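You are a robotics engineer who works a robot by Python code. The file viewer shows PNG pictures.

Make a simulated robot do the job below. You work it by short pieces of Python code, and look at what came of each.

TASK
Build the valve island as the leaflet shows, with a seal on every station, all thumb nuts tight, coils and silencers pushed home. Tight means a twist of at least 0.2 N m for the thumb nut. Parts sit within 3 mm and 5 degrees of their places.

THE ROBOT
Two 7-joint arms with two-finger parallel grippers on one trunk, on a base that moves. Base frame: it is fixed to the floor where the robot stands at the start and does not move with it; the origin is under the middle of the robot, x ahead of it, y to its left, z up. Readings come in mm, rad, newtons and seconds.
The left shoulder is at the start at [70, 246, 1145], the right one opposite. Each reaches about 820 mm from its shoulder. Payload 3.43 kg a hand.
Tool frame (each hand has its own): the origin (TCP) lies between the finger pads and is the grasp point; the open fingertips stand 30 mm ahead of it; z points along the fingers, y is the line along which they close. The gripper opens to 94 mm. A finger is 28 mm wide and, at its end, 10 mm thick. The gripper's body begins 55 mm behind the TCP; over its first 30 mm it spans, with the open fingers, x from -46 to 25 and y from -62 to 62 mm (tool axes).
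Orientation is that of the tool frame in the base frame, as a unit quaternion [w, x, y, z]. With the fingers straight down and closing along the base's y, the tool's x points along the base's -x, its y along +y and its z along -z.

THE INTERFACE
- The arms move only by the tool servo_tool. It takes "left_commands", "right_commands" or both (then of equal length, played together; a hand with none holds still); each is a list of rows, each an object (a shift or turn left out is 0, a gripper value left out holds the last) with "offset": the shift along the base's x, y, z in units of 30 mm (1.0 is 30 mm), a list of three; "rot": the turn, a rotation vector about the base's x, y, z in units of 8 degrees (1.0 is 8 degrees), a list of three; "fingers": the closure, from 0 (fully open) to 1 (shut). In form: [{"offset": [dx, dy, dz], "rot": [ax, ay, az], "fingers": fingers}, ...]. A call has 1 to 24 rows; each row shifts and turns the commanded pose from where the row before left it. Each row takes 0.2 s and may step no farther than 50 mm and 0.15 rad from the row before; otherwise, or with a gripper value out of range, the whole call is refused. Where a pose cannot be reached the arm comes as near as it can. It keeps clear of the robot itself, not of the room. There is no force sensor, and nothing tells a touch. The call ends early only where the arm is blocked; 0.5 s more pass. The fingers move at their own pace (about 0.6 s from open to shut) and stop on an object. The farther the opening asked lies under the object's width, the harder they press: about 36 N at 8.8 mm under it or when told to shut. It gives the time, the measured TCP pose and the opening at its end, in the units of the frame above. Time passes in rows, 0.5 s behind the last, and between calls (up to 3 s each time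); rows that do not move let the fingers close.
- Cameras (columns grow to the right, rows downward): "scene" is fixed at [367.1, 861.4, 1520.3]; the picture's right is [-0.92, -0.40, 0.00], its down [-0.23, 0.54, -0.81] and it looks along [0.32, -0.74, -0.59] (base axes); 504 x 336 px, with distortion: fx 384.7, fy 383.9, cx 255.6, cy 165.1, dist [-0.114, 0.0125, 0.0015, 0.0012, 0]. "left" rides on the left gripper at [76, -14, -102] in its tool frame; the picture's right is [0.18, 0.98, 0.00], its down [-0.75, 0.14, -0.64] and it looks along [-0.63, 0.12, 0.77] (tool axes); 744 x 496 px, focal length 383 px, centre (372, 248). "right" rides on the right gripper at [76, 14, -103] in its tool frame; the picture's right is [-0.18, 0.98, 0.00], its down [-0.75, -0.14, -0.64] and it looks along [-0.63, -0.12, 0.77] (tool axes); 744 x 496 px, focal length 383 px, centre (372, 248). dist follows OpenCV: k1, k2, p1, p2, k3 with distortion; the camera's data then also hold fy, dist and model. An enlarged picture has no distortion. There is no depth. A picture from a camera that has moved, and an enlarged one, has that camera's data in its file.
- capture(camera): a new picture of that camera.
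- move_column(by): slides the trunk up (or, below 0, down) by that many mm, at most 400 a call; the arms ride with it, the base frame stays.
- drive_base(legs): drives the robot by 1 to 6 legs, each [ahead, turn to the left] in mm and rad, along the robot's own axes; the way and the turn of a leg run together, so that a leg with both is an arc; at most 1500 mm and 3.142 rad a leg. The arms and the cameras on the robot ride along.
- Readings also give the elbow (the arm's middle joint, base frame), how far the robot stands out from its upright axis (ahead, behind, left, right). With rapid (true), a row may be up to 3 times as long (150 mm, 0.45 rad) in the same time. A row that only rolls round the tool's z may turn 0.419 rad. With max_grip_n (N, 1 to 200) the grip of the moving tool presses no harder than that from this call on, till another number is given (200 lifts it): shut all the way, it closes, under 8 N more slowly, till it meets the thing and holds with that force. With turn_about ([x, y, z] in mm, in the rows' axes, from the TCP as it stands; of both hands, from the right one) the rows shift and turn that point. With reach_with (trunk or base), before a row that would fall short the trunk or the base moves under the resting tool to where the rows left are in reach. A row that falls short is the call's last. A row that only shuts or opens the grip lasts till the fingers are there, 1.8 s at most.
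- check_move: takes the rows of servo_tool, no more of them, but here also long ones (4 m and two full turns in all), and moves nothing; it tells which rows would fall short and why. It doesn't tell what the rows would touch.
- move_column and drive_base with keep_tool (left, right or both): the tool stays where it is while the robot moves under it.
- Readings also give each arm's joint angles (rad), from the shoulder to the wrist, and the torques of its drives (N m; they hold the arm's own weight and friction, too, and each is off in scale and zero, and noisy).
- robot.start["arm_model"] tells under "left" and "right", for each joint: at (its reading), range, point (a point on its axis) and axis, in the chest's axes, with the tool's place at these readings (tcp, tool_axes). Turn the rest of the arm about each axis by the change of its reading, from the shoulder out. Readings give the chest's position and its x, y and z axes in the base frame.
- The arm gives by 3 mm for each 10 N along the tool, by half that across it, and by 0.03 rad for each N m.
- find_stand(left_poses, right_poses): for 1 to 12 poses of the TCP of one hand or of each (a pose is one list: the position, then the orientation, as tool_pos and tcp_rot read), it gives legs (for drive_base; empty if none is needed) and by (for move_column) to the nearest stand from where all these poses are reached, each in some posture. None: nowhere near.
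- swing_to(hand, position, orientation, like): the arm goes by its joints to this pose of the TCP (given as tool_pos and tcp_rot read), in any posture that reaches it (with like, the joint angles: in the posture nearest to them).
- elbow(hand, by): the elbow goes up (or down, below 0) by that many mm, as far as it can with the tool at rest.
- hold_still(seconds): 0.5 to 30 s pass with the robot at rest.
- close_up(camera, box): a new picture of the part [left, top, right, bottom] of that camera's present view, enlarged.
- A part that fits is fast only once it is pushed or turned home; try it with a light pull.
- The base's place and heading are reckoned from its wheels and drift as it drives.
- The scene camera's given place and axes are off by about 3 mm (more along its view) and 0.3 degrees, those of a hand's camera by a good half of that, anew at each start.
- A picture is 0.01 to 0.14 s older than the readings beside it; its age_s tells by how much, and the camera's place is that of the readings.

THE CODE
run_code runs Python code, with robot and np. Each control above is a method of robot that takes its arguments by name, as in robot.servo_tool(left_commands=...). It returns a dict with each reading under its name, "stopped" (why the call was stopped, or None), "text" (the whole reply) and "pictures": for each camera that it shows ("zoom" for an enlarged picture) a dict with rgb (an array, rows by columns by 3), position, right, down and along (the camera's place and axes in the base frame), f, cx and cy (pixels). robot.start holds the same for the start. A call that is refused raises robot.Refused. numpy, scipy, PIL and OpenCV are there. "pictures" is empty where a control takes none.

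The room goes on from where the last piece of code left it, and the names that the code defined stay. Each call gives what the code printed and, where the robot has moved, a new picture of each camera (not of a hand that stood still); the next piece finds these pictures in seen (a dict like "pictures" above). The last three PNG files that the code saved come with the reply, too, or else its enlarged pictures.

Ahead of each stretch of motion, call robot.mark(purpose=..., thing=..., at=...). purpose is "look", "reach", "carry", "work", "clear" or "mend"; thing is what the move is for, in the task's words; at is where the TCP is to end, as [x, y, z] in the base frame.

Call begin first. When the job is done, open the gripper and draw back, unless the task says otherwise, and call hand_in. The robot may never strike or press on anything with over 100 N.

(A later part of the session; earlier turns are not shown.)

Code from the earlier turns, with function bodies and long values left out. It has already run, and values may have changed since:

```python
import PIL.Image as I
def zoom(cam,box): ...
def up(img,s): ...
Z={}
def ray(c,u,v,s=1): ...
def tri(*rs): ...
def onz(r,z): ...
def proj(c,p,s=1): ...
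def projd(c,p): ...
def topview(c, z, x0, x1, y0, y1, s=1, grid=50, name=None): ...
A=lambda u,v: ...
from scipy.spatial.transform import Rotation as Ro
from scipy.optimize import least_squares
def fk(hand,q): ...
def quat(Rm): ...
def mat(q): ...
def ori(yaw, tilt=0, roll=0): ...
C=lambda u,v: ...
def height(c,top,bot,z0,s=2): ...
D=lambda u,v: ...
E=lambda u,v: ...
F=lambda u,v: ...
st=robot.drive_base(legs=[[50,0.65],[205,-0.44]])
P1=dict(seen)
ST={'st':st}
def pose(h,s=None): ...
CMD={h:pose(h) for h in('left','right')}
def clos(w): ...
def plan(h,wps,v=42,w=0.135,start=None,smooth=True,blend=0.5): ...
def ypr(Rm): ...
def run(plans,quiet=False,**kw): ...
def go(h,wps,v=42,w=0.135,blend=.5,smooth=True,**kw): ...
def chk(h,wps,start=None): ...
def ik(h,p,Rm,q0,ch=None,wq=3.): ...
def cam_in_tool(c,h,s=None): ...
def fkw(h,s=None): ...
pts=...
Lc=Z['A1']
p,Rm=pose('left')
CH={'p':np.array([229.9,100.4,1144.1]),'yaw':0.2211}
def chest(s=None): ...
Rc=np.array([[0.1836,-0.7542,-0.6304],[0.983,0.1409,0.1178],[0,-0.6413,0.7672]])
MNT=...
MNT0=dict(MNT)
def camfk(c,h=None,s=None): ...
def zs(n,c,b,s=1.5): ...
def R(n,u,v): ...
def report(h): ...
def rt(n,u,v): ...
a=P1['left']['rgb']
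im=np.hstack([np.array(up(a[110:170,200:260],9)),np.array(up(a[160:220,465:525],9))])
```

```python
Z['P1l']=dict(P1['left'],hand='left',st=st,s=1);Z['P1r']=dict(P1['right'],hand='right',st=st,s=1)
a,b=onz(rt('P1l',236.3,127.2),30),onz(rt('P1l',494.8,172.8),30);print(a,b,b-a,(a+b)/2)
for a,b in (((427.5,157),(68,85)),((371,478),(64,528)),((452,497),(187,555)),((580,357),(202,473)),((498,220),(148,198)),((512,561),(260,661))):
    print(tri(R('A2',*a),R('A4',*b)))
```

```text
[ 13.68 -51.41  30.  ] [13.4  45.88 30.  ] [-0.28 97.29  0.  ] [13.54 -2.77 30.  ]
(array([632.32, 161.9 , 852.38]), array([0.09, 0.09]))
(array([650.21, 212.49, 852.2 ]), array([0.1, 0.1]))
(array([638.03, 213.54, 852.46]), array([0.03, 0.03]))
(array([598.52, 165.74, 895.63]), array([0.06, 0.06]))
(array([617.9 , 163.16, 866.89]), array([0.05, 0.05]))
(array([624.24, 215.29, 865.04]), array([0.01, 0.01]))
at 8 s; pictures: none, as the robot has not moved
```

```python
MNT['left']=(np.array([76.3,-11.25,-102]),MNT0['left'][1])
def shift(h,d,rot=None,width=None,v=15,**kw):
    p,Rm=CMD[h];R2=Rm if rot is None else Ro.from_rotvec(np.radians(rot)).as_matrix()@Rm
    return go(h,[(p+np.array(d,float),R2,width)],v=v,**kw)
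def grip(h,w,n=None,quiet=False,rows=1):
    kw={} if n is None else {'max_grip_n':n}
    return run({h:([{'offset':[0,0,0],'fingers':clos(w)}]*rows,[CMD[h]]*rows)},quiet=quiet,**kw)
shift('left',[-1.7,0,-6.5],v=6)
zs('A5','left',[260,30,510,230]);
grip('left',0,20)
zs('A6','left',[240,0,540,250]);
```

```text
left t 9.4 fk [532.05 190.41 849.56] ypr [90.79  0.09 -0.08] read [530.2, 190.6, 848.9] w 43.6 err [ 1.75 -1.59  0.06] [ 0.09 -0.08 -0.01] 
   q [1.866, 0.3, 1.014, 2.162, 1.223, 1.213, -0.326] tq [10.77, -0.02, 5.99, -0.65, -0.09, 0.0, -0.04] elb [502.2, 475.0, 1213.2] trunk -725.0 [229.9, 100.4, 1144.1] stop None
left t 10.3 fk [531.8  190.06 849.44] ypr [90.79  0.12 -0.01] read [530.3, 190.5, 849.0] w 31.8 err [ 1.5  -1.94 -0.06] [ 0.12 -0.01 -0.01] 
   q [1.866, 0.298, 1.014, 2.161, 1.225, 1.213, -0.326] tq [11.01, 0.43, 6.21, -0.79, 0.0, 0.07, -0.12] elb [502.2, 475.0, 1213.2] trunk -725.0 [229.8, 100.3, 1144.1] stop None
at 10 s; pictures: scene, left, zA5.png, zA6.png
```

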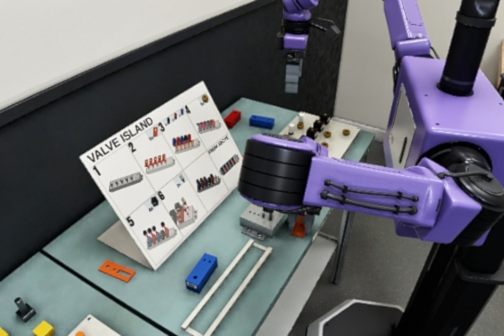

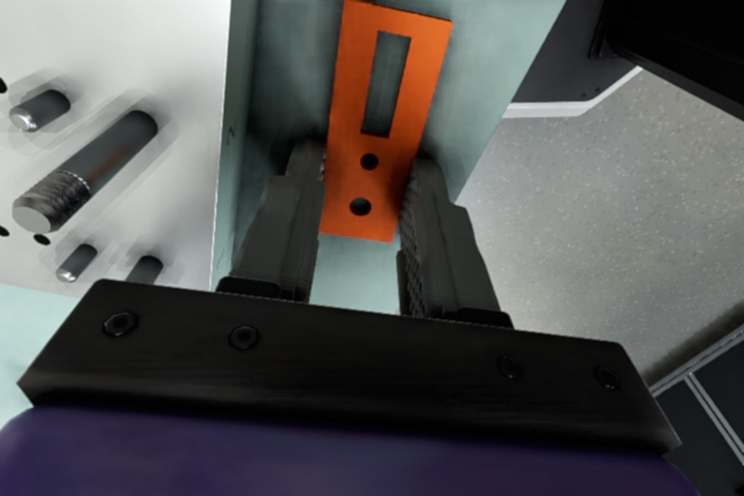

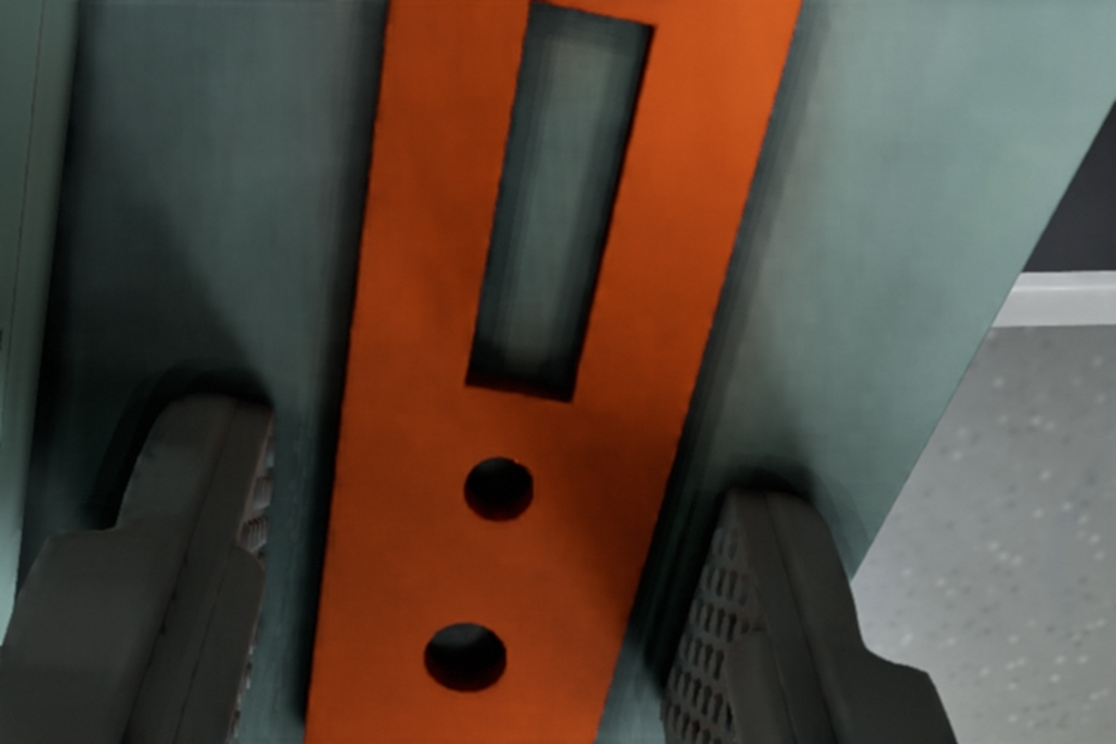

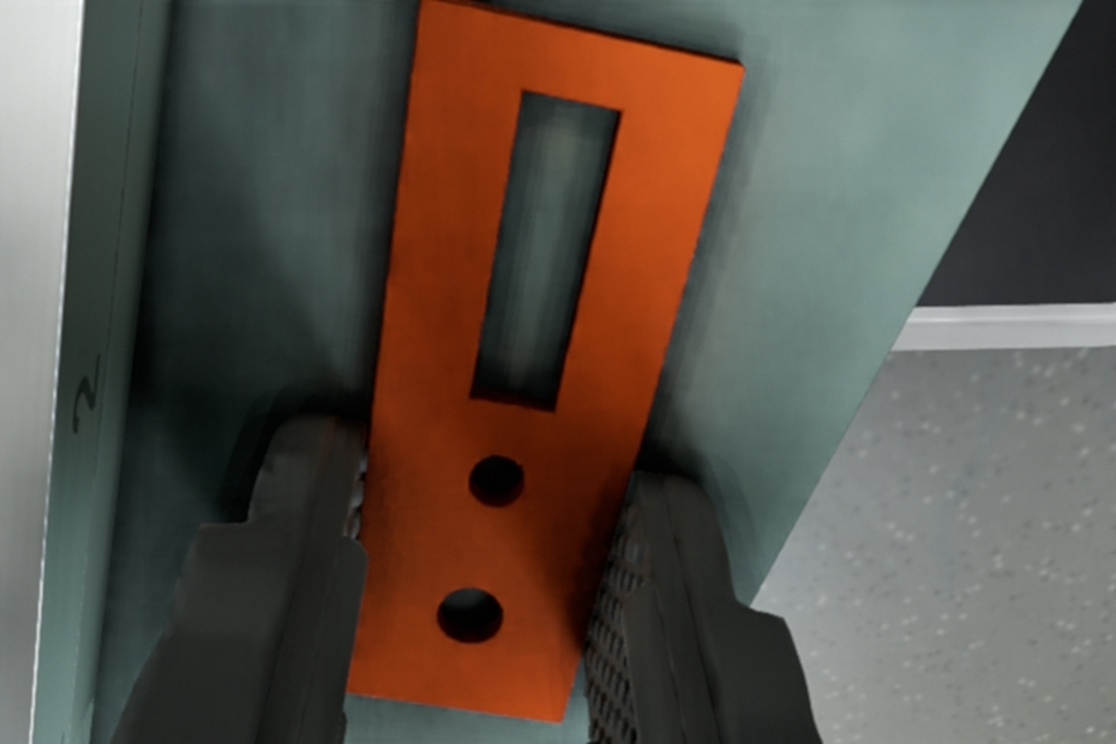

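```python
hb=onz(rt('A6',470,615),26.3);hs=onz(rt('A6',496.5,481),26.3);print(hb,hs,hs-hb)
print([onz(rt('A6',*p),26.3) for p in((743,66),(561,722),(421,0),(523,90),(623,112),(555,412),(470,398))])
MY=-6.5;E1=np.array([np.cos(np.radians(MY)),np.sin(np.radians(MY)),0]);E2=np.array([-E1[1],E1[0],0]);UP=np.array([0,0,1.])
s2=tri(R('A2',580,357),R('A4',202,473))[0];print(s2)
def ERR(h): return fkw(h)[0]-CMD[h][0]
Rt=ori(180+MY);tgt=s2+52*E2+UP*(3+6)-Rt@hb-ERR('left');print(tgt)
robot.mark(purpose='carry',thing='seal to station 1',at=[float(x) for x in tgt-[0,0,48]])
p=CMD['left'][0]
go('left',[(p+[0,0,12],None,None,10),(p+[-3,0,95],None,None,35),(tgt+[0,0,8],Rt),(tgt,Rt,None,10)])
zs('A7','left',[240,0,540,280]);
```

```text
[-8.78 -0.07 26.3 ] [11.33 -0.11 26.3 ] [20.1  -0.04  0.  ]
[array([59.76, 15.68, 26.3 ]), array([-24.64,  15.95,  26.3 ]), array([ 59.39, -16.17,  26.3 ]), array([53.75, -5.16, 26.3 ]), array([53.68,  5.1 , 26.3 ]), array([21.41,  5.09, 26.3 ]), array([21.27, -5.08, 26.3 ])]
[595.79 165.44 895.6 ]
[608.89 217.99 930.96]
left t 14.1 fk [609.36 217.17 930.07] ypr [173.37  -0.07  -0.12] read [609.0, 217.1, 931.3] w 31.8 err [ 0.47 -0.82 -0.89] [ 0.11 -0.09 -0.13] 
   q [1.941, 0.422, 1.155, 1.99, 1.377, 1.433, 0.71] tq [12.3, -0.27, 6.91, -2.4, -0.13, -0.01, -0.08] elb [476.4, 505.7, 1236.1] trunk -725.0 [230.0, 100.4, 1144.1] stop None
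at 14 s; pictures: scene, left, zA7.png
```

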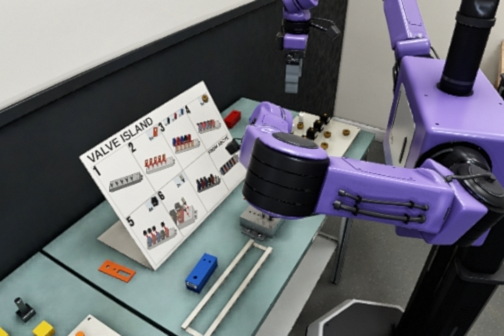

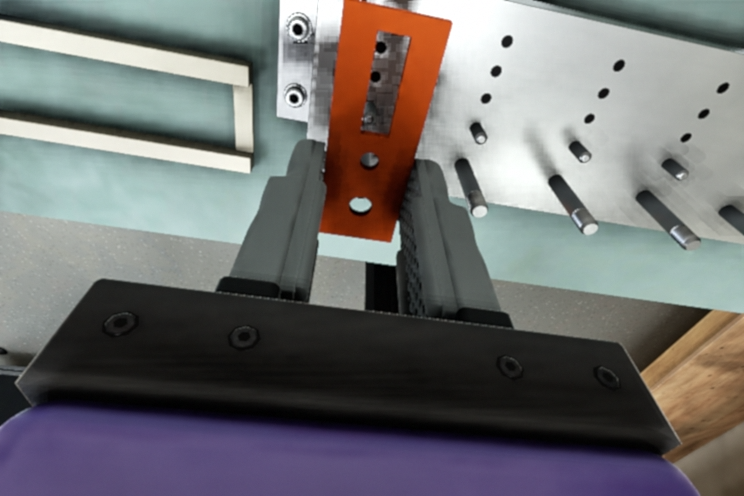

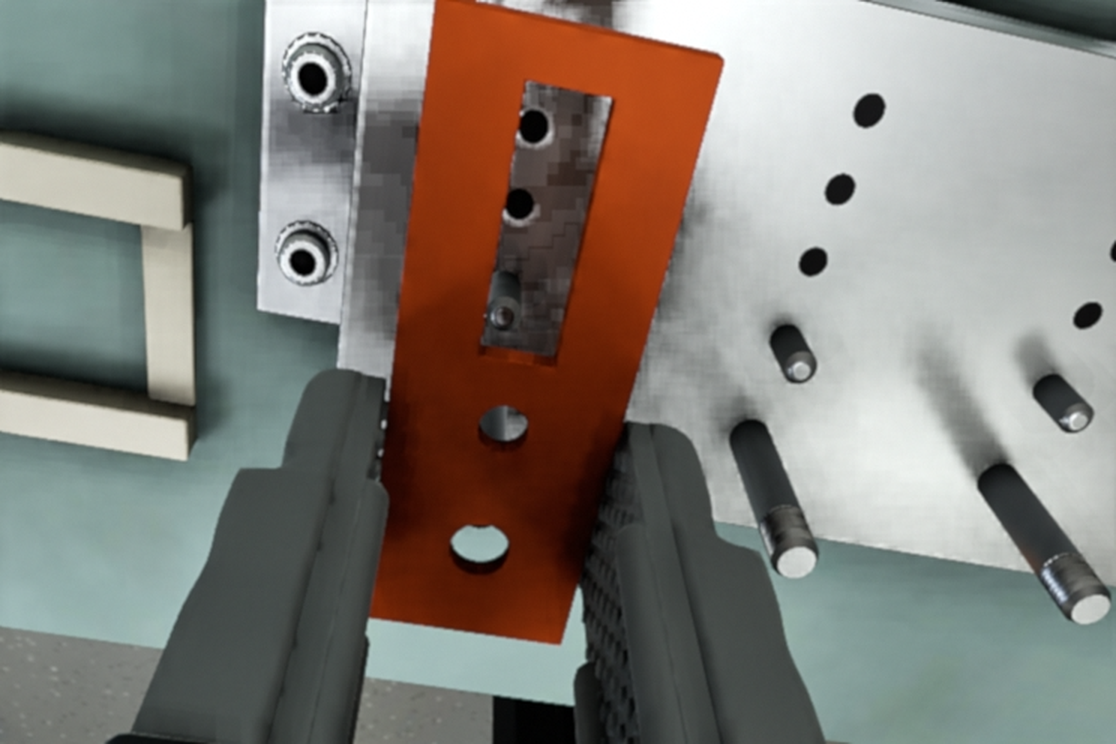

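```python
from scipy import ndimage as ndi
def blob(c,uv,r,dark=True,chan=None):
    """centroid of a dark/bright blob near uv (unscaled px); r = radius px"""
    g=c['rgb'].astype(float);g=g.max(2) if chan is None else chan(g)
    u,v=uv
    for it in range(2):
        k=int(r*2.0+3);x0,y0=int(u)-k,int(v)-k
        if x0<0 or y0<0 or x0+2*k>=g.shape[1] or y0+2*k>=g.shape[0]: return None
        w=g[y0:y0+2*k+1,x0:x0+2*k+1];w=w if dark else 255-w
        ws=ndi.gaussian_filter(w,0.8)
        lo=np.percentile(ws,3);hi=np.percentile(ws,60);th=(lo+hi)/2
        if hi-lo<15: return None
        lab,n=ndi.label(ws<th)
        if n==0:return None
        cs=np.array(ndi.center_of_mass(ws<th,lab,range(1,n+1)));ar=ndi.sum(ws<th,lab,range(1,n+1))
        sc=np.hypot(cs[:,1]+x0-u,cs[:,0]+y0-v)+1e3*(ar<0.25*np.pi*r*r);j=sc.argmin()
        if sc[j]>500:return None
        m=ndi.binary_dilation(ndi.binary_fill_holes(lab==j+1),iterations=2);wt=np.clip((hi-ws)/(hi-lo)*2-.5,0,1)*m
        cy,cx=ndi.center_of_mass(wt);u,v=cx+x0+.5,cy+y0+.5
    if ar[j]>2.0*np.pi*r*r: return None
    return np.array([u,v,wt.sum()])
MAN={'p':np.array([601.7,217.1,852.4]),'R':Ro.from_euler('z',MY,degrees=True).as_matrix()}
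PITCH=52.
def mp(k,x=0,z=0,y=0,M=None):
    M=M or MAN;return M['p']+M['R']@np.array([x,y-PITCH*(k-1),z])
PORT=[(k,x) for k in range(1,6) for x in(34,46,58)]
def ports(n,skip=()):
    c=camfk(Z[n]);out=[]
    for k,x in PORT:
        if k in skip: continue
        P=mp(k,x);uv=proj(c,P);r=2.5*c['f']/((P-c['position'])@c['along'])
        b=blob(c,uv,r)
        if b is not None: out.append((k,x,b[:2],b[2]/(np.pi*r*r)))
    return out
zs('A8','left',[440,10,744,260])
OBS={}
for n in('A2','A4','A7','A8','P1l','P1r'):
    OBS[n]=ports(n)
    print(n)
    for k,x,uv,a in OBS[n]:
        P=onz(ray(camfk(Z[n]),*uv),852.4);print('  ',k,x,uv*Z[n]['s'],round(a,2),MAN['R'].T@(P-mp(k,x)))
```

```text
A2
   1 34 [452.26 497.96] 0.83 [-0.23  0.2   0.  ]
   1 46 [371.38 478.05] 0.84 [-0.21  0.23  0.  ]
   1 58 [288.44 457.55] 0.85 [-0.19  0.25  0.  ]
   2 34 [427.61 157.45] 1.05 [-0.09  0.15  0.  ]
   2 46 [328.88 128.14] 1.07 [-0.07  0.18  0.  ]
   2 58 [227.03  97.71] 1.08 [-0.04  0.2   0.  ]
A4
   1 34 [186.53 555.44] 0.77 [-0.07  0.05  0.  ]
   1 46 [ 63.77 528.63] 0.78 [-0.03  0.08  0.  ]
   2 34 [67.62 85.44] 1.06 [ 0.05 -0.07  0.  ]
A7
   1 34 [520.01 203.06] 0.93 [0.41 1.34 0.  ]
   1 46 [533.77 126.25] 0.93 [0.26 1.36 0.  ]
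   2 34 [813.3  261.95] 0.94 [0.16 1.53 0.  ]
   2 46 [840.09 189.6 ] 0.98 [0.16 1.51 0.  ]
   2 58 [869.31 110.66] 1.05 [0.13 1.49 0.  ]
A8
   2 34 [348.49 263.61] 0.96 [0.16 1.54 0.  ]
   2 46 [378.45 182.62] 1.01 [0.15 1.52 0.  ]
   2 58 [411.2   94.07] 1.06 [0.14 1.5  0.  ]
   3 34 [656.09 323.6 ] 0.91 [0.16 1.69 0.  ]
   3 46 [698.18 248.21] 0.96 [0.12 1.67 0.  ]
   3 58 [744.14 165.79] 1.01 [0.1  1.66 0.  ]
   4 34 [943.65 379.95] 0.88 [0.13 1.92 0.  ]
   4 46 [996.32 309.4 ] 0.93 [0.08 1.9  0.  ]
   4 58 [1053.66  232.59] 0.97 [0.05 1.88 0.  ]
P1l
   2 34 [155.92 100.81] 1.0 [-1.73 -0.05  0.  ]
   2 46 [153.82 112.68] 0.99 [-1.39  0.23  0.  ]
   2 58 [151.43 123.64] 1.01 [-1.34  0.14  0.  ]
   3 34 [93.15 71.04] 0.94 [-1.42  0.13  0.  ]
   3 46 [91.97 83.78] 0.93 [-1.25  0.2  -0.  ]
   3 58 [90.79 95.8 ] 0.97 [-1.29  0.2   0.  ]
   4 34 [23.56 37.7 ] 1.0 [-1.39  0.1   0.  ]
   4 46 [23.63 51.68] 0.96 [-1.27  0.04  0.  ]
   4 58 [23.83 65.04] 0.91 [-1.25  0.08 -0.  ]
P1r
   1 34 [619.31  43.1 ] 1.0 [-1.48 -0.84  0.  ]
   1 46 [612.26  56.99] 0.98 [-1.61 -0.78  0.  ]
   1 58 [605.47  70.4 ] 1.02 [-1.66 -0.7   0.  ]
   2 34 [566.73  33.83] 0.97 [-1.25 -0.16  0.  ]
   2 46 [560.67  48.17] 0.98 [-1.32 -0.1   0.  ]
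   2 58 [554.84  61.88] 0.97 [-1.43 -0.08  0.  ]
   3 34 [512.49  24.26] 0.94 [-1.02  0.37  0.  ]
   3 46 [507.51  38.99] 0.9 [-1.12  0.4   0.  ]
   3 58 [502.74  53.05] 0.92 [-1.24  0.43  0.  ]
   4 34 [456.54  14.42] 0.94 [-0.78  0.77  0.  ]
   4 46 [452.76  29.58] 0.99 [-0.87  0.85  0.  ]
   4 58 [449.17  44.04] 0.93 [-1.    0.94  0.  ]
   5 46 [396.51  19.99] 0.93 [-0.57  1.37  0.  ]
   5 58 [394.09  34.78] 0.94 [-0.76  1.44  0.  ]
at 14 s; pictures: zA8.png
```

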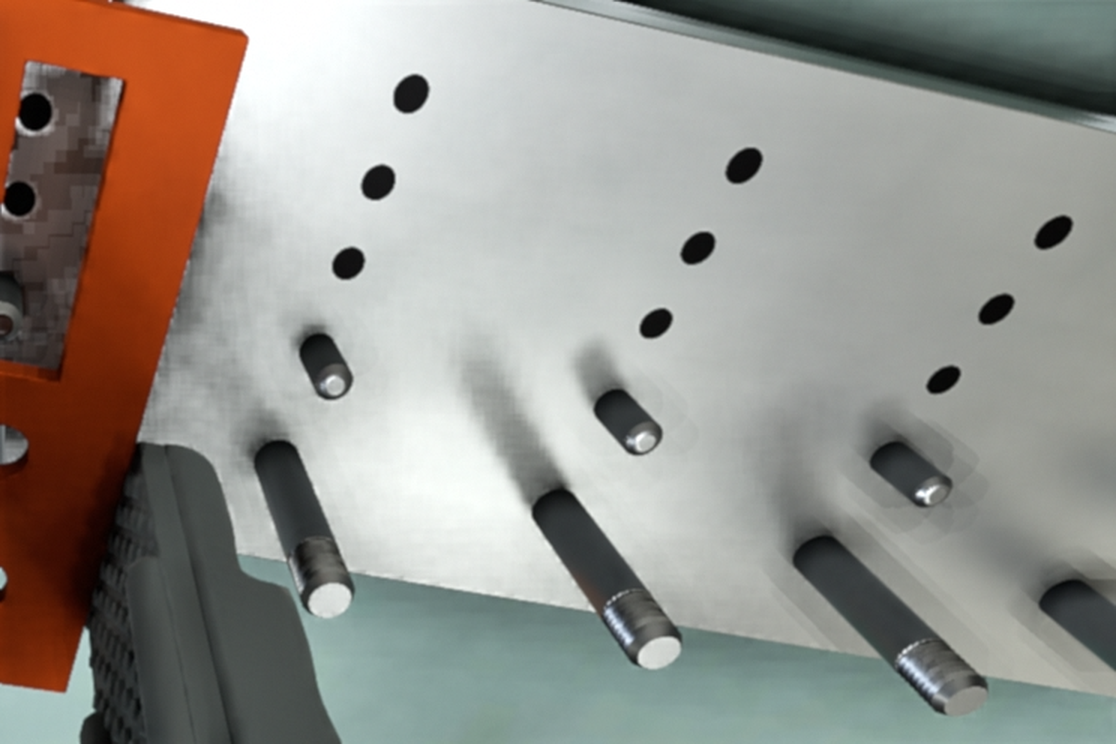

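```python
HS=43.0
def fitman(obs,free_h=False,M0=None,tiltw=1.0,verbose=True):
    """obs: list of (n,(k,x,z[,y]),uv unscaled)"""
    M0=M0 or MAN;cams={n:camfk(Z[n]) for n in set(o[0] for o in obs)}
    def mk(x):
        Rn=Ro.from_rotvec(np.radians(x[3:6])).as_matrix()@M0['R'];return {'p':M0['p']+x[:3],'R':Rn}
    def f(x):
        M=mk(x);r=[]
        for n,kxz,uv in obs:
            kxz=list(kxz)
            if free_h and kxz[2]==HS: kxz[2]=HS+x[6]
            r+=list((proj(cams[n],mp(*kxz,M=M))-uv)*1000/cams[n]['f']/0.4)
        return np.r_[r,x[3:5]/0.15*tiltw,x[:3]/3,x[5]/1.,x[6]/3]
    s=least_squares(f,np.zeros(7));
    if verbose: print('fit',s.x,'rms',round(np.sqrt(np.mean(s.fun[:2*len(obs)]**2))*.4,2),'n',len(obs))
    return mk(s.x)
def pobs(n,skip=()): return [(n,(k,x,0),uv) for k,x,uv,a in ports(n,skip) if .6<a<1.3]
ob=pobs('A8',(1,))+[('A8',(k,0,HS),np.array(uv)/1.5) for k,uv in((2,(328,600)),(3,(658,651)),(4,(963,700)))]+pobs('A7',(1,))+[('A7',(2,0,HS),np.array((796,562))/1.5)]
Mx=fitman(ob,True);Mx=fitman(ob)
p,Rm=fkw('left');hb=onz(rt('A7',479.5,549.5),26.3);hs=onz(rt('A7',503.5,429),26.3);print(hb,hs,onz(rt('A7',723,57),26.3),onz(rt('A7',560,643),26.3))
print('hole-stud',MAN['R'].T@(p+Rm@hb-mp(1,0,HS,M=Mx)),'small',MAN['R'].T@(p+Rm@hs-mp(1,20,HS,M=Mx)))
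# hole diameters
print(np.linalg.norm(onz(rt('A6',436.5,615),26.3)-onz(rt('A6',503.5,615),26.3)),np.linalg.norm(onz(rt('A6',469,481),26.3)-onz(rt('A6',524.5,481),26.3)))
print('stud dia',np.linalg.norm(onz(R('A7',774,553),894.3)-onz(R('A7',818,553),894.3)),np.linalg.norm(onz(R('A7',778,562),895.4)-onz(R('A7',814,562),895.4)))
```

```text
fit [ 0.36  1.52 -0.07  0.17 -0.19 -0.07 -0.22] rms 0.23 n 16
fit [ 0.26  1.38 -0.54  0.06 -0.23 -0.05  0.  ] rms 0.27 n 16
[-8.84 -0.04 26.3 ] [11.41 -0.06 26.3 ] [59.94 15.61 26.3 ] [-24.32  15.77  26.3 ]
hole-stud [-1.13 -0.28  8.9 ] small [-0.88 -0.29  8.84]
9.011466054235903 6.84779689987108
stud dia 7.128351375903814 5.825187493890721
at 14 s; pictures: none, as the robot has not moved
```

```python
def to_fk(h,p,Rm=None,v=8,width=None,via=(),**kw):
    """move so that the FK pose gets to p,Rm, assuming the present tracking error stays"""
    pf,Rf=fkw(h);pc,Rc_=CMD[h];e=pf-pc
    R2=Rc_ if Rm is None else Rm@Rf.T@Rc_
    return go(h,[(np.array(w[0])-e,)+tuple(w[1:]) for w in via]+[(np.array(p)-e,R2,width)],v=v,**kw)
robot.mark(purpose='carry',thing='seal to station 1',at=[610,217,882])
M1=Mx
tgt=mp(1,0,HS+3+1,M=M1)-fkw('left')[1]@np.array([-8.75,-0.05,26.3])
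to_fk('left',tgt,v=5)
p,Rm=fkw('left');print('hole-stud',MAN['R'].T@(p+Rm@hb-mp(1,0,HS,M=M1)))
zs('A9','left',[300,110,450,260]);zs('A10','left',[440,10,744,260]);
```

```text
left t 14.9 fk [610.32 217.04 925.63] ypr [173.45  -0.14  -0.06] read [609.9, 216.6, 926.1] w 31.8 err [ 0.38 -1.1  -0.43] [ 0.04 -0.15 -0.05] 
   q [1.932, 0.419, 1.15, 1.986, 1.37, 1.424, 0.716] tq [12.28, 0.06, 7.07, -1.8, -0.12, 0.01, -0.05] elb [478.0, 505.2, 1230.4] trunk -725.0 [230.0, 100.3, 1144.1] stop None
hole-stud [-0.13 -0.35  4.44]
at 15 s; pictures: scene, left, zA9.png, zA10.png
```

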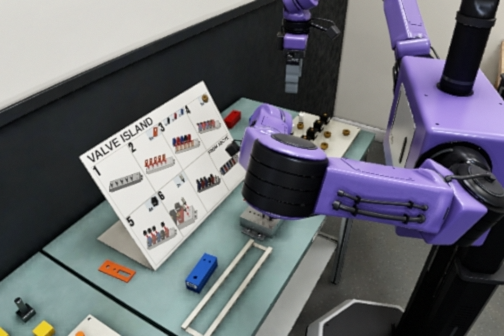

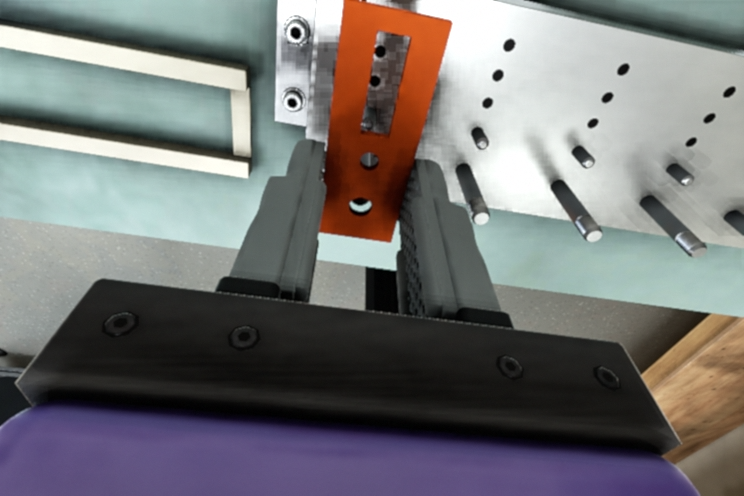

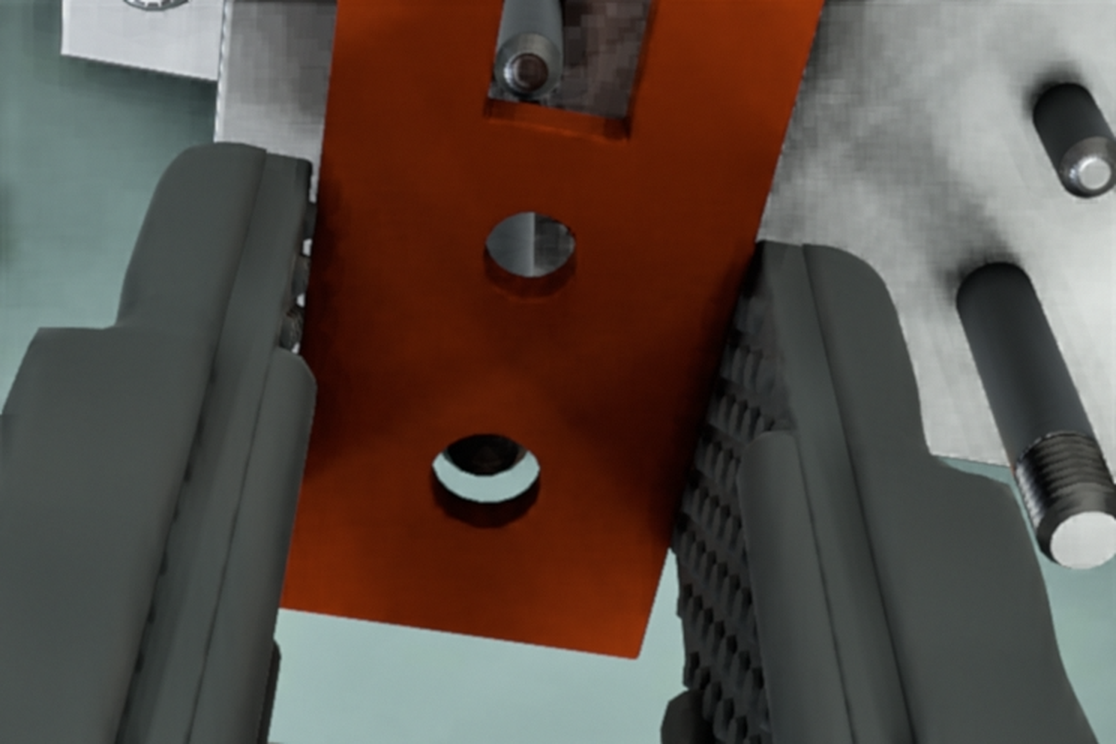

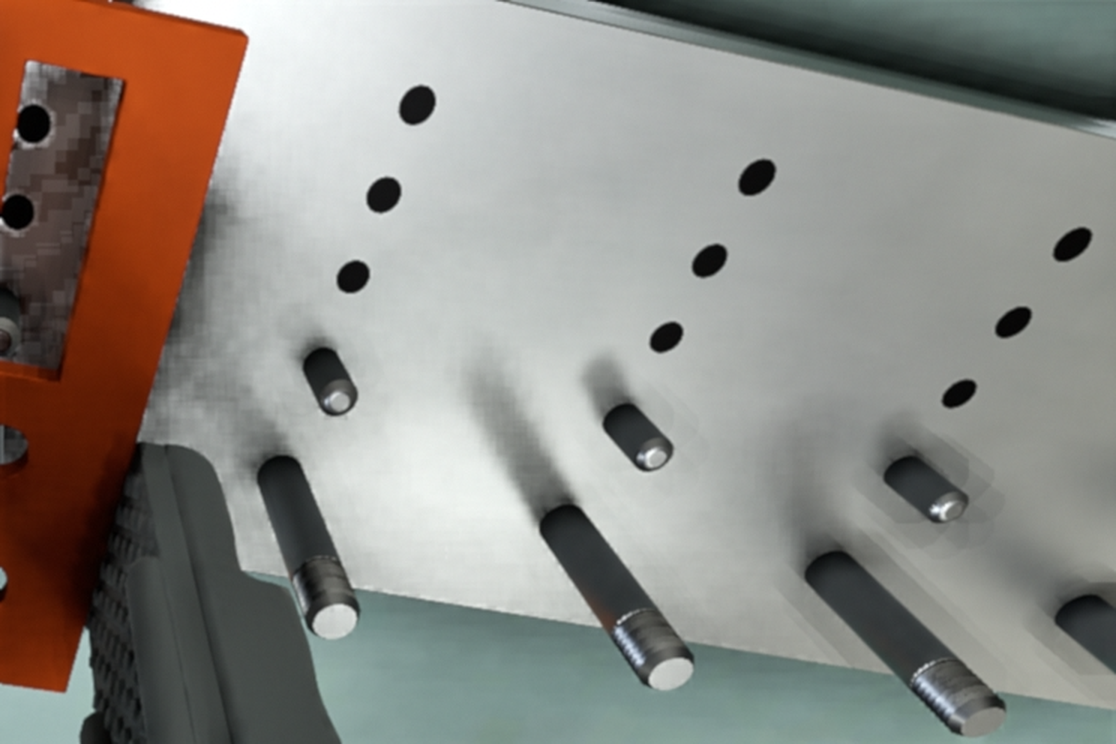

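```python
def heldcheck(n,P,r,h):
    c=Z[n];t,Rr=MNT[h];cc=dict(c,position=t,right=Rr[:,0],down=Rr[:,1],along=Rr[:,2]);return proj(cc,P,c['s'])
shift('left',0.1*E1+0.3*E2-9*UP,v=4)
zs('A11','left',[300,110,450,260]);
```

```text
left t 16.0 fk [611.06 217.03 916.89] ypr [173.45  -0.2   -0.01] read [610.9, 216.2, 918.3] w 31.8 err [ 0.99 -1.4  -0.17] [-0.01 -0.2  -0.05] 
   q [1.915, 0.414, 1.14, 1.981, 1.356, 1.408, 0.726] tq [12.27, -0.11, 7.09, -1.96, -0.12, 0.02, -0.05] elb [481.2, 504.2, 1227.8] trunk -725.0 [229.9, 100.3, 1144.1] stop None
at 16 s; pictures: scene, left, zA11.png
```

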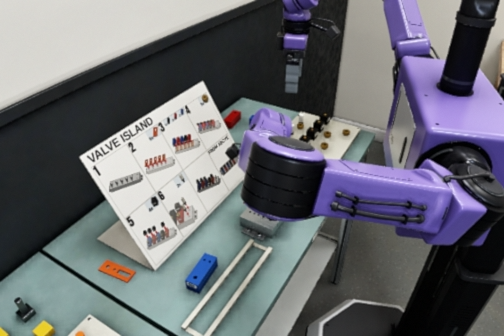

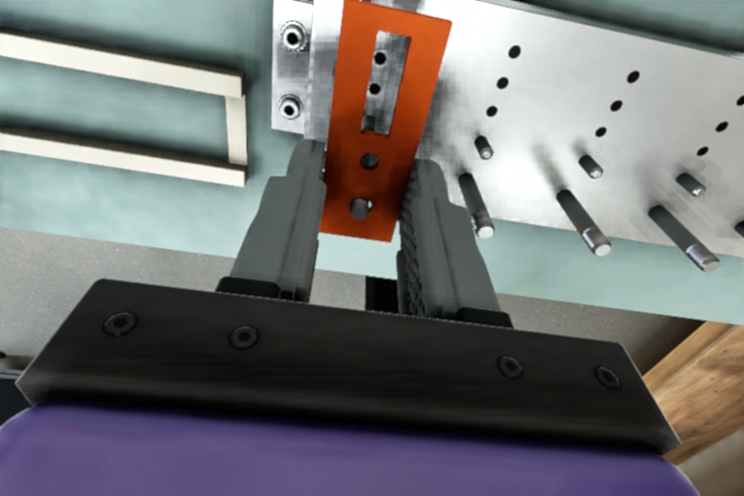

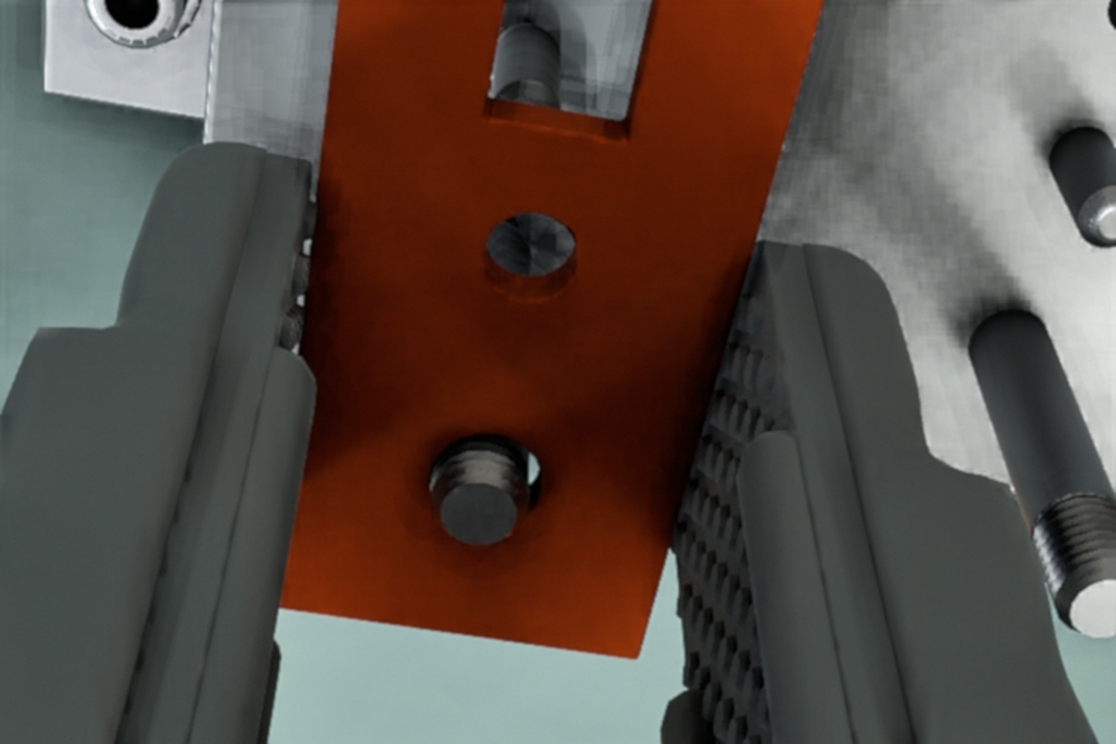

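```python
tgt=mp(1,0,3+0.9,M=M1)-fkw('left')[1]@np.array([-8.75,-0.05,26.3])
to_fk('left',tgt,v=8)
zs('A12','left',[240,0,540,280]);
```

```text
left t 17.5 fk [610.73 217.24 882.54] ypr [173.49  -0.36  -0.05] read [609.1, 216.9, 883.7] w 31.8 err [ 1.18 -1.6   0.28] [ 0.01 -0.36 -0.01] 
   q [1.852, 0.393, 1.098, 1.965, 1.3, 1.347, 0.773] tq [12.12, -0.36, 6.86, -0.82, 0.04, 0.12, -0.04] elb [487.3, 498.3, 1207.0] trunk -725.0 [230.0, 100.4, 1144.1] stop None
at 17 s; pictures: scene, left, zA12.png
```

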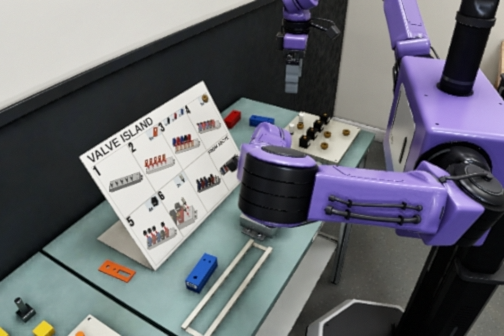

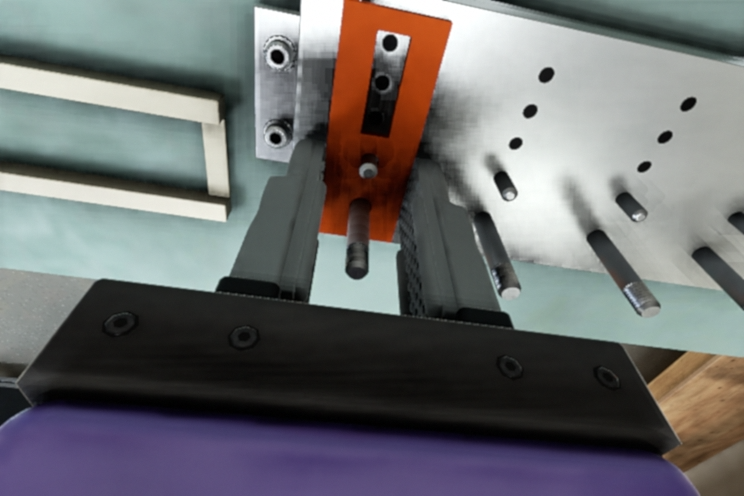

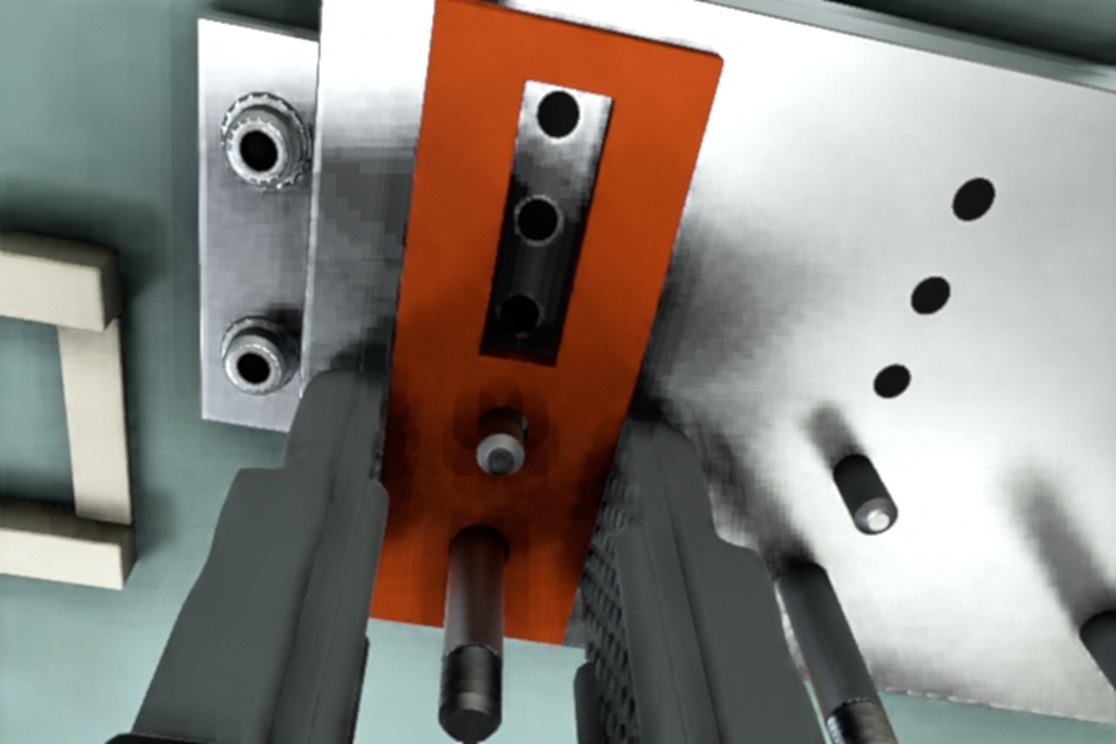

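```python
def onx(r,x): o,d=r;return o+d*(x-o[0])/d[0]
for uv in((97,280),(625,343),(20,383),(680,440),(35,406),(670,452),(120,324),(607,377),(243,337),(510,367)): print(uv,onz(rt('P1l',*uv),-55),onx(rt('P1l',*uv),25),onx(rt('P1l',*uv),20))
a=P1['left']['rgb'];up(a[265:325,345:435],10).save('t.png')
print('leaflet BL',onz(R('P1l',375,281),823),'BR',onz(R('P1l',27,141),823),onz(R('r2',789,246),823),'foot',onz(R('r1',610,418),822))
print('sealB',onz(R('P1l',376,301),823),onz(R('P1l',395,305),823))
print('scene',[onz(E(*p),823) for p in((642,232),(696,173),(864,240),(814,298))],onz(E(975,232),823),onz(E(640,54),822))
bl=onz(A(337,494),823);br=onz(A(555,270),823);print(bl,br)
for (u,v),b in (((157,231),bl),((447,58),br)):
    o,d=A(u,v);t=((b-o)@E2)/(d@E2);print(o+t*d)
```

```text
(97, 280) [ 21.96 -49.17 -55.  ] [ 25.   -47.05 -57.63] [ 20.   -50.54 -53.31]
(625, 343) [ 22.51  50.7  -55.  ] [ 25.    47.83 -57.18] [ 20.    53.58 -52.81]
(20, 383) [-16.15 -75.11 -55.  ] [ 25.   -46.69 -75.92] [ 20.   -50.14 -73.38]
(680, 440) [-14.42  91.88 -55.  ] [ 25.    47.07 -75.42] [ 20.    52.75 -72.83]
(35, 406) [-26.79 -75.61 -55.  ] [ 25.   -43.28 -78.61] [ 20.   -46.4  -76.33]
(670, 452) [-21.84  94.4  -55.  ] [ 25.    43.98 -77.43] [ 20.    49.36 -75.04]
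(120, 324) [ 10.16 -48.02 -55.  ] [ 25.   -39.77 -65.55] [ 20.   -42.55 -61.99]
(607, 377) [ 10.52  54.22 -55.  ] [ 25.    39.81 -65.35] [ 20.    44.78 -61.78]
(243, 337) [ 10.36 -24.96 -55.  ] [ 25.   -21.92 -65.43] [ 20.   -22.96 -61.87]
(510, 367) [ 10.24  31.4  -55.  ] [ 25.    21.87 -65.5 ] [ 20.    25.1  -61.95]
leaflet BL [786.94 448.24 823.  ] BR [741.55  28.44 823.  ] [739.65  32.5  823.  ] foot [928.72  11.39 822.  ]
sealB [824.24 466.09 823.  ] [821.13 495.53 823.  ]
scene [array([913.96, 501.65, 823.  ]), array([914.58, 469.55, 823.  ]), array([829.84, 469.69, 823.  ]), array([830.35, 499.83, 823.  ])] [791.47 448.93 823.  ] [982.94 426.84 822.  ]
[792.27 446.48 823.  ] [743.02  34.83 823.  ]
[ 943.16  429.28 1083.26]
[ 888.95   18.21 1086.26]
at 17 s; pictures: t.png
```

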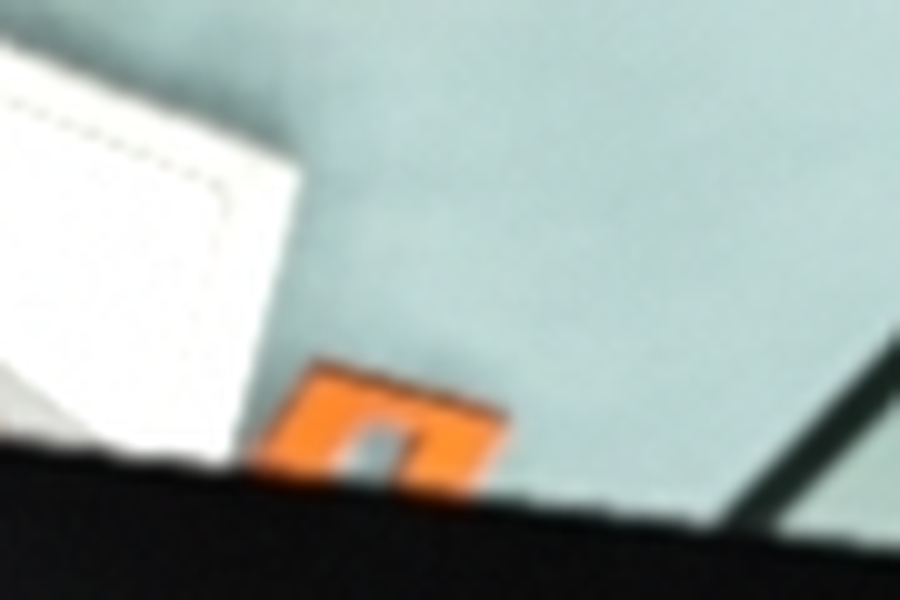

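```python
def tipc(p_tip,Rm): return np.array(p_tip,float)-Rm@np.array([0,0,30.])
RB=ori(180,-25);gB=tipc((843,482,826.6),RB);hovB=gB-RB[:,2]*35
print(gB,hovB)
robot.mark(purpose='clear',thing='seal on station 1',at=[610,217,945])
grip('left',43)
zs('A13','left',[240,0,540,280]);
p=CMD['left'][0]
go('left',[(p+[0,0,65],None,None,30)])
robot.mark(purpose='reach',thing='seal left of the leaflet',at=[float(x) for x in gB])
go('left',[((740,440,945),ori(179,-22)),(hovB-ERR('left'),RB,42)])
zs('B1','left',[220,0,560,260]);
```

```text
[830.32 482.   853.79] [815.53 482.   885.51]
left t 18.0 fk [609.92 216.56 881.76] ypr [173.26  -0.24  -0.04] read [609.1, 216.8, 883.5] w 42.5 err [ 0.37 -2.28 -0.5 ] [ 0.01 -0.24 -0.24] 
   q [1.85, 0.391, 1.098, 1.965, 1.3, 1.347, 0.771] tq [12.57, -0.13, 7.14, -1.54, -0.02, 0.11, -0.11] elb [487.3, 498.3, 1207.0] trunk -725.0 [229.9, 100.3, 1144.1] stop None
left t 19.3 fk [608.59 217.72 945.8 ] ypr [173.23  -0.32  -0.03] read [607.6, 217.2, 946.0] w 42.5 err [-0.96 -1.12 -1.46] [-0.   -0.32 -0.27] 
   q [1.969, 0.436, 1.175, 2.0, 1.396, 1.459, 0.691] tq [12.85, 0.3, 7.26, -2.64, 0.0, 0.18, -0.12] elb [471.9, 509.3, 1240.0] trunk -725.0 [229.9, 100.3, 1144.1] stop None
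left t 21.8 fk [818.28 480.86 889.02] ypr [179.67 -25.2    0.04] read [816.1, 480.1, 891.2] w 42.6 err [ 1.79 -2.25  2.05] [-0.04 -0.2  -0.35] 
   q [1.752, 0.719, 1.059, 1.403, 1.311, 0.949, 0.251] tq [13.43, -1.57, 5.89, -2.73, -0.3, -0.15, -0.14] elb [431.6, 576.1, 1170.2] trunk -725.0 [228.6, 99.1, 1145.9] stop None
at 22 s; pictures: scene, left, zA13.png, zB1.png
```

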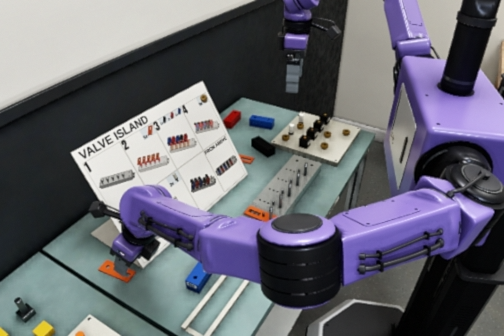

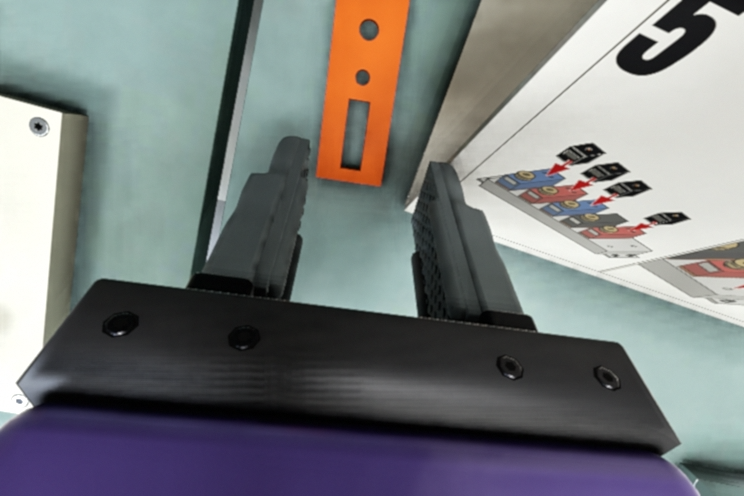

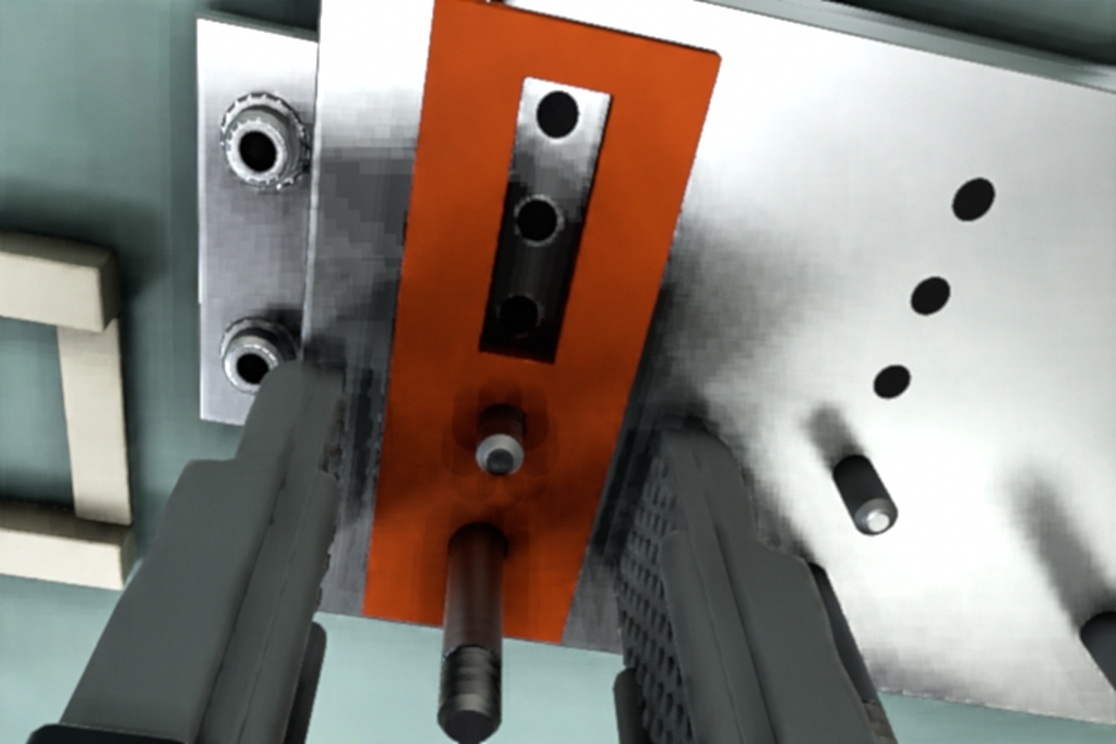

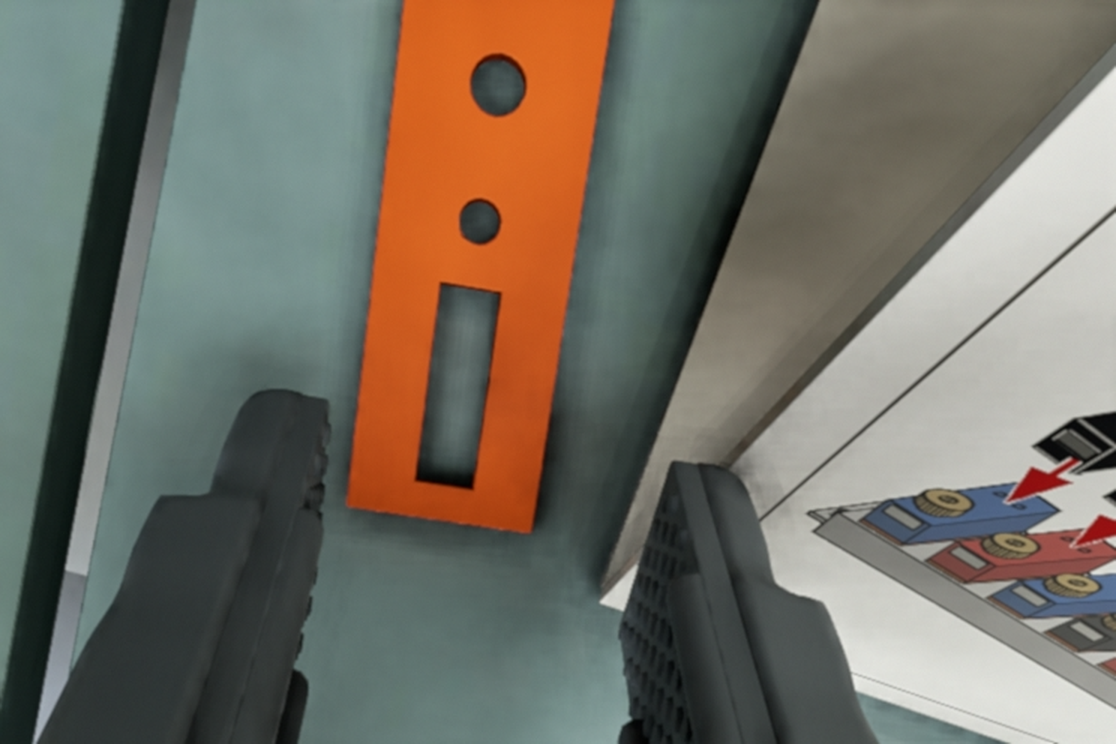

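```python
SEAL={'big':(0,0,0),'small':(20,0,0),'s_nl':(30,5,0),'s_nr':(30,-5,0),'s_fl':(62,5,0),'s_fr':(62,-5,0),'c_nl':(-16,16,0),'c_nr':(-16,-16,0),'c_fl':(68,16,0),'c_fr':(68,-16,0)}
def camtool(n):
    c=Z[n];t,Rr=MNT[c['hand']];return dict(c,position=t,right=Rr[:,0],down=Rr[:,1],along=Rr[:,2])
def pnp(obs,p0,Rg,tilt_sd=0.2,tool=False,z_sd=10,verbose=True):
    """obs: (n, model point, uv in scaled px). returns pose in FK frame (or tool frame)"""
    cams={n:(camtool(n) if tool else camfk(Z[n])) for n in set(o[0] for o in obs)}
    def mk(x): return np.array(p0,float)+Rg@x[:3],Rg@Ro.from_rotvec(np.radians(x[3:6])).as_matrix()
    def f(x):
        p,Rm=mk(x);r=[]
        for n,P,uv in obs: r+=list(proj(cams[n],p+Rm@np.array(P,float),Z[n]['s'])-np.array(uv))
        return np.r_[r,x[3:5]/tilt_sd,x[2]/z_sd]
    s=least_squares(f,np.zeros(6));p,Rm=mk(s.x)
    if verbose: print('pnp p',p,'zyx',Ro.from_matrix(Rm).as_euler('ZYX',degrees=True),'d',s.x,'res',np.round(s.fun[:2*len(obs)],1).tolist())
    return p,Rm
def Rz(a): return Ro.from_euler('z',a,degrees=True).as_matrix()
def sealobs(n,**k): return [(n,SEAL[a],uv) for a,uv in k.items()]
# seen from above, x (to the slot) pointing down the picture: model +y is the picture's right
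pB,RsB=pnp(sealobs('B1',big=(498,85),small=(480,221.5),s_nr=(440,282),s_nl=(501.5,292.5),s_fr=(415.5,481),s_fl=(473,490),c_fr=(346.5,507),c_fl=(532,533)),(895,482,823),Rz(180))
print(onz(R('B1',600,601),pB[2]),onz(R('B1',820,0),pB[2]-1))
# check of the method on the first seal
pnp(sealobs('A6',big=(470,615),small=(496.5,481),c_fr=(743,66),c_nr=(561,722),s_fl=(523,90),s_fr=(623,112),s_nr=(555,412),s_nl=(470,398)),(532,199,823),Rz(-90));
```

```text
pnp p [895.17 486.5  823.52] zyx [-179.3     0.01   -0.  ] d [-0.17 -4.5   0.52 -0.    0.01  0.7 ] res [-0.1, -0.0, -0.3, 0.2, 0.5, 0.0, -0.2, -0.2, -0.1, -0.1, 0.7, -0.5, -0.1, 0.0, -0.3, 0.7]
[817.58 455.71 823.52] [916.51 438.36 822.52]
pnp p [531.81 198.28 824.01] zyx [-89.11   0.05   0.1 ] d [ 0.72 -0.19  1.01  0.1   0.05  0.89] res [0.3, -0.2, 0.3, -0.4, 2.6, 0.8, 0.8, 0.9, -0.4, 1.0, -2.1, -0.4, -1.2, -0.6, -0.2, -1.4]
at 22 s; pictures: none, as the robot has not moved
```

```python
Z['all2']=zoom('scene',[60,60,400,336]);up(Z['all2']['rgb'],2).save('all2.png')
Z['lf']=zoom('scene',[80,190,200,290]);up(Z['lf']['rgb'],2).save('lf.png')
zs('B2','left',[372,0,744,330]);
```

```text
at 22 s; pictures: all2.png, lf.png, zB2.png
```

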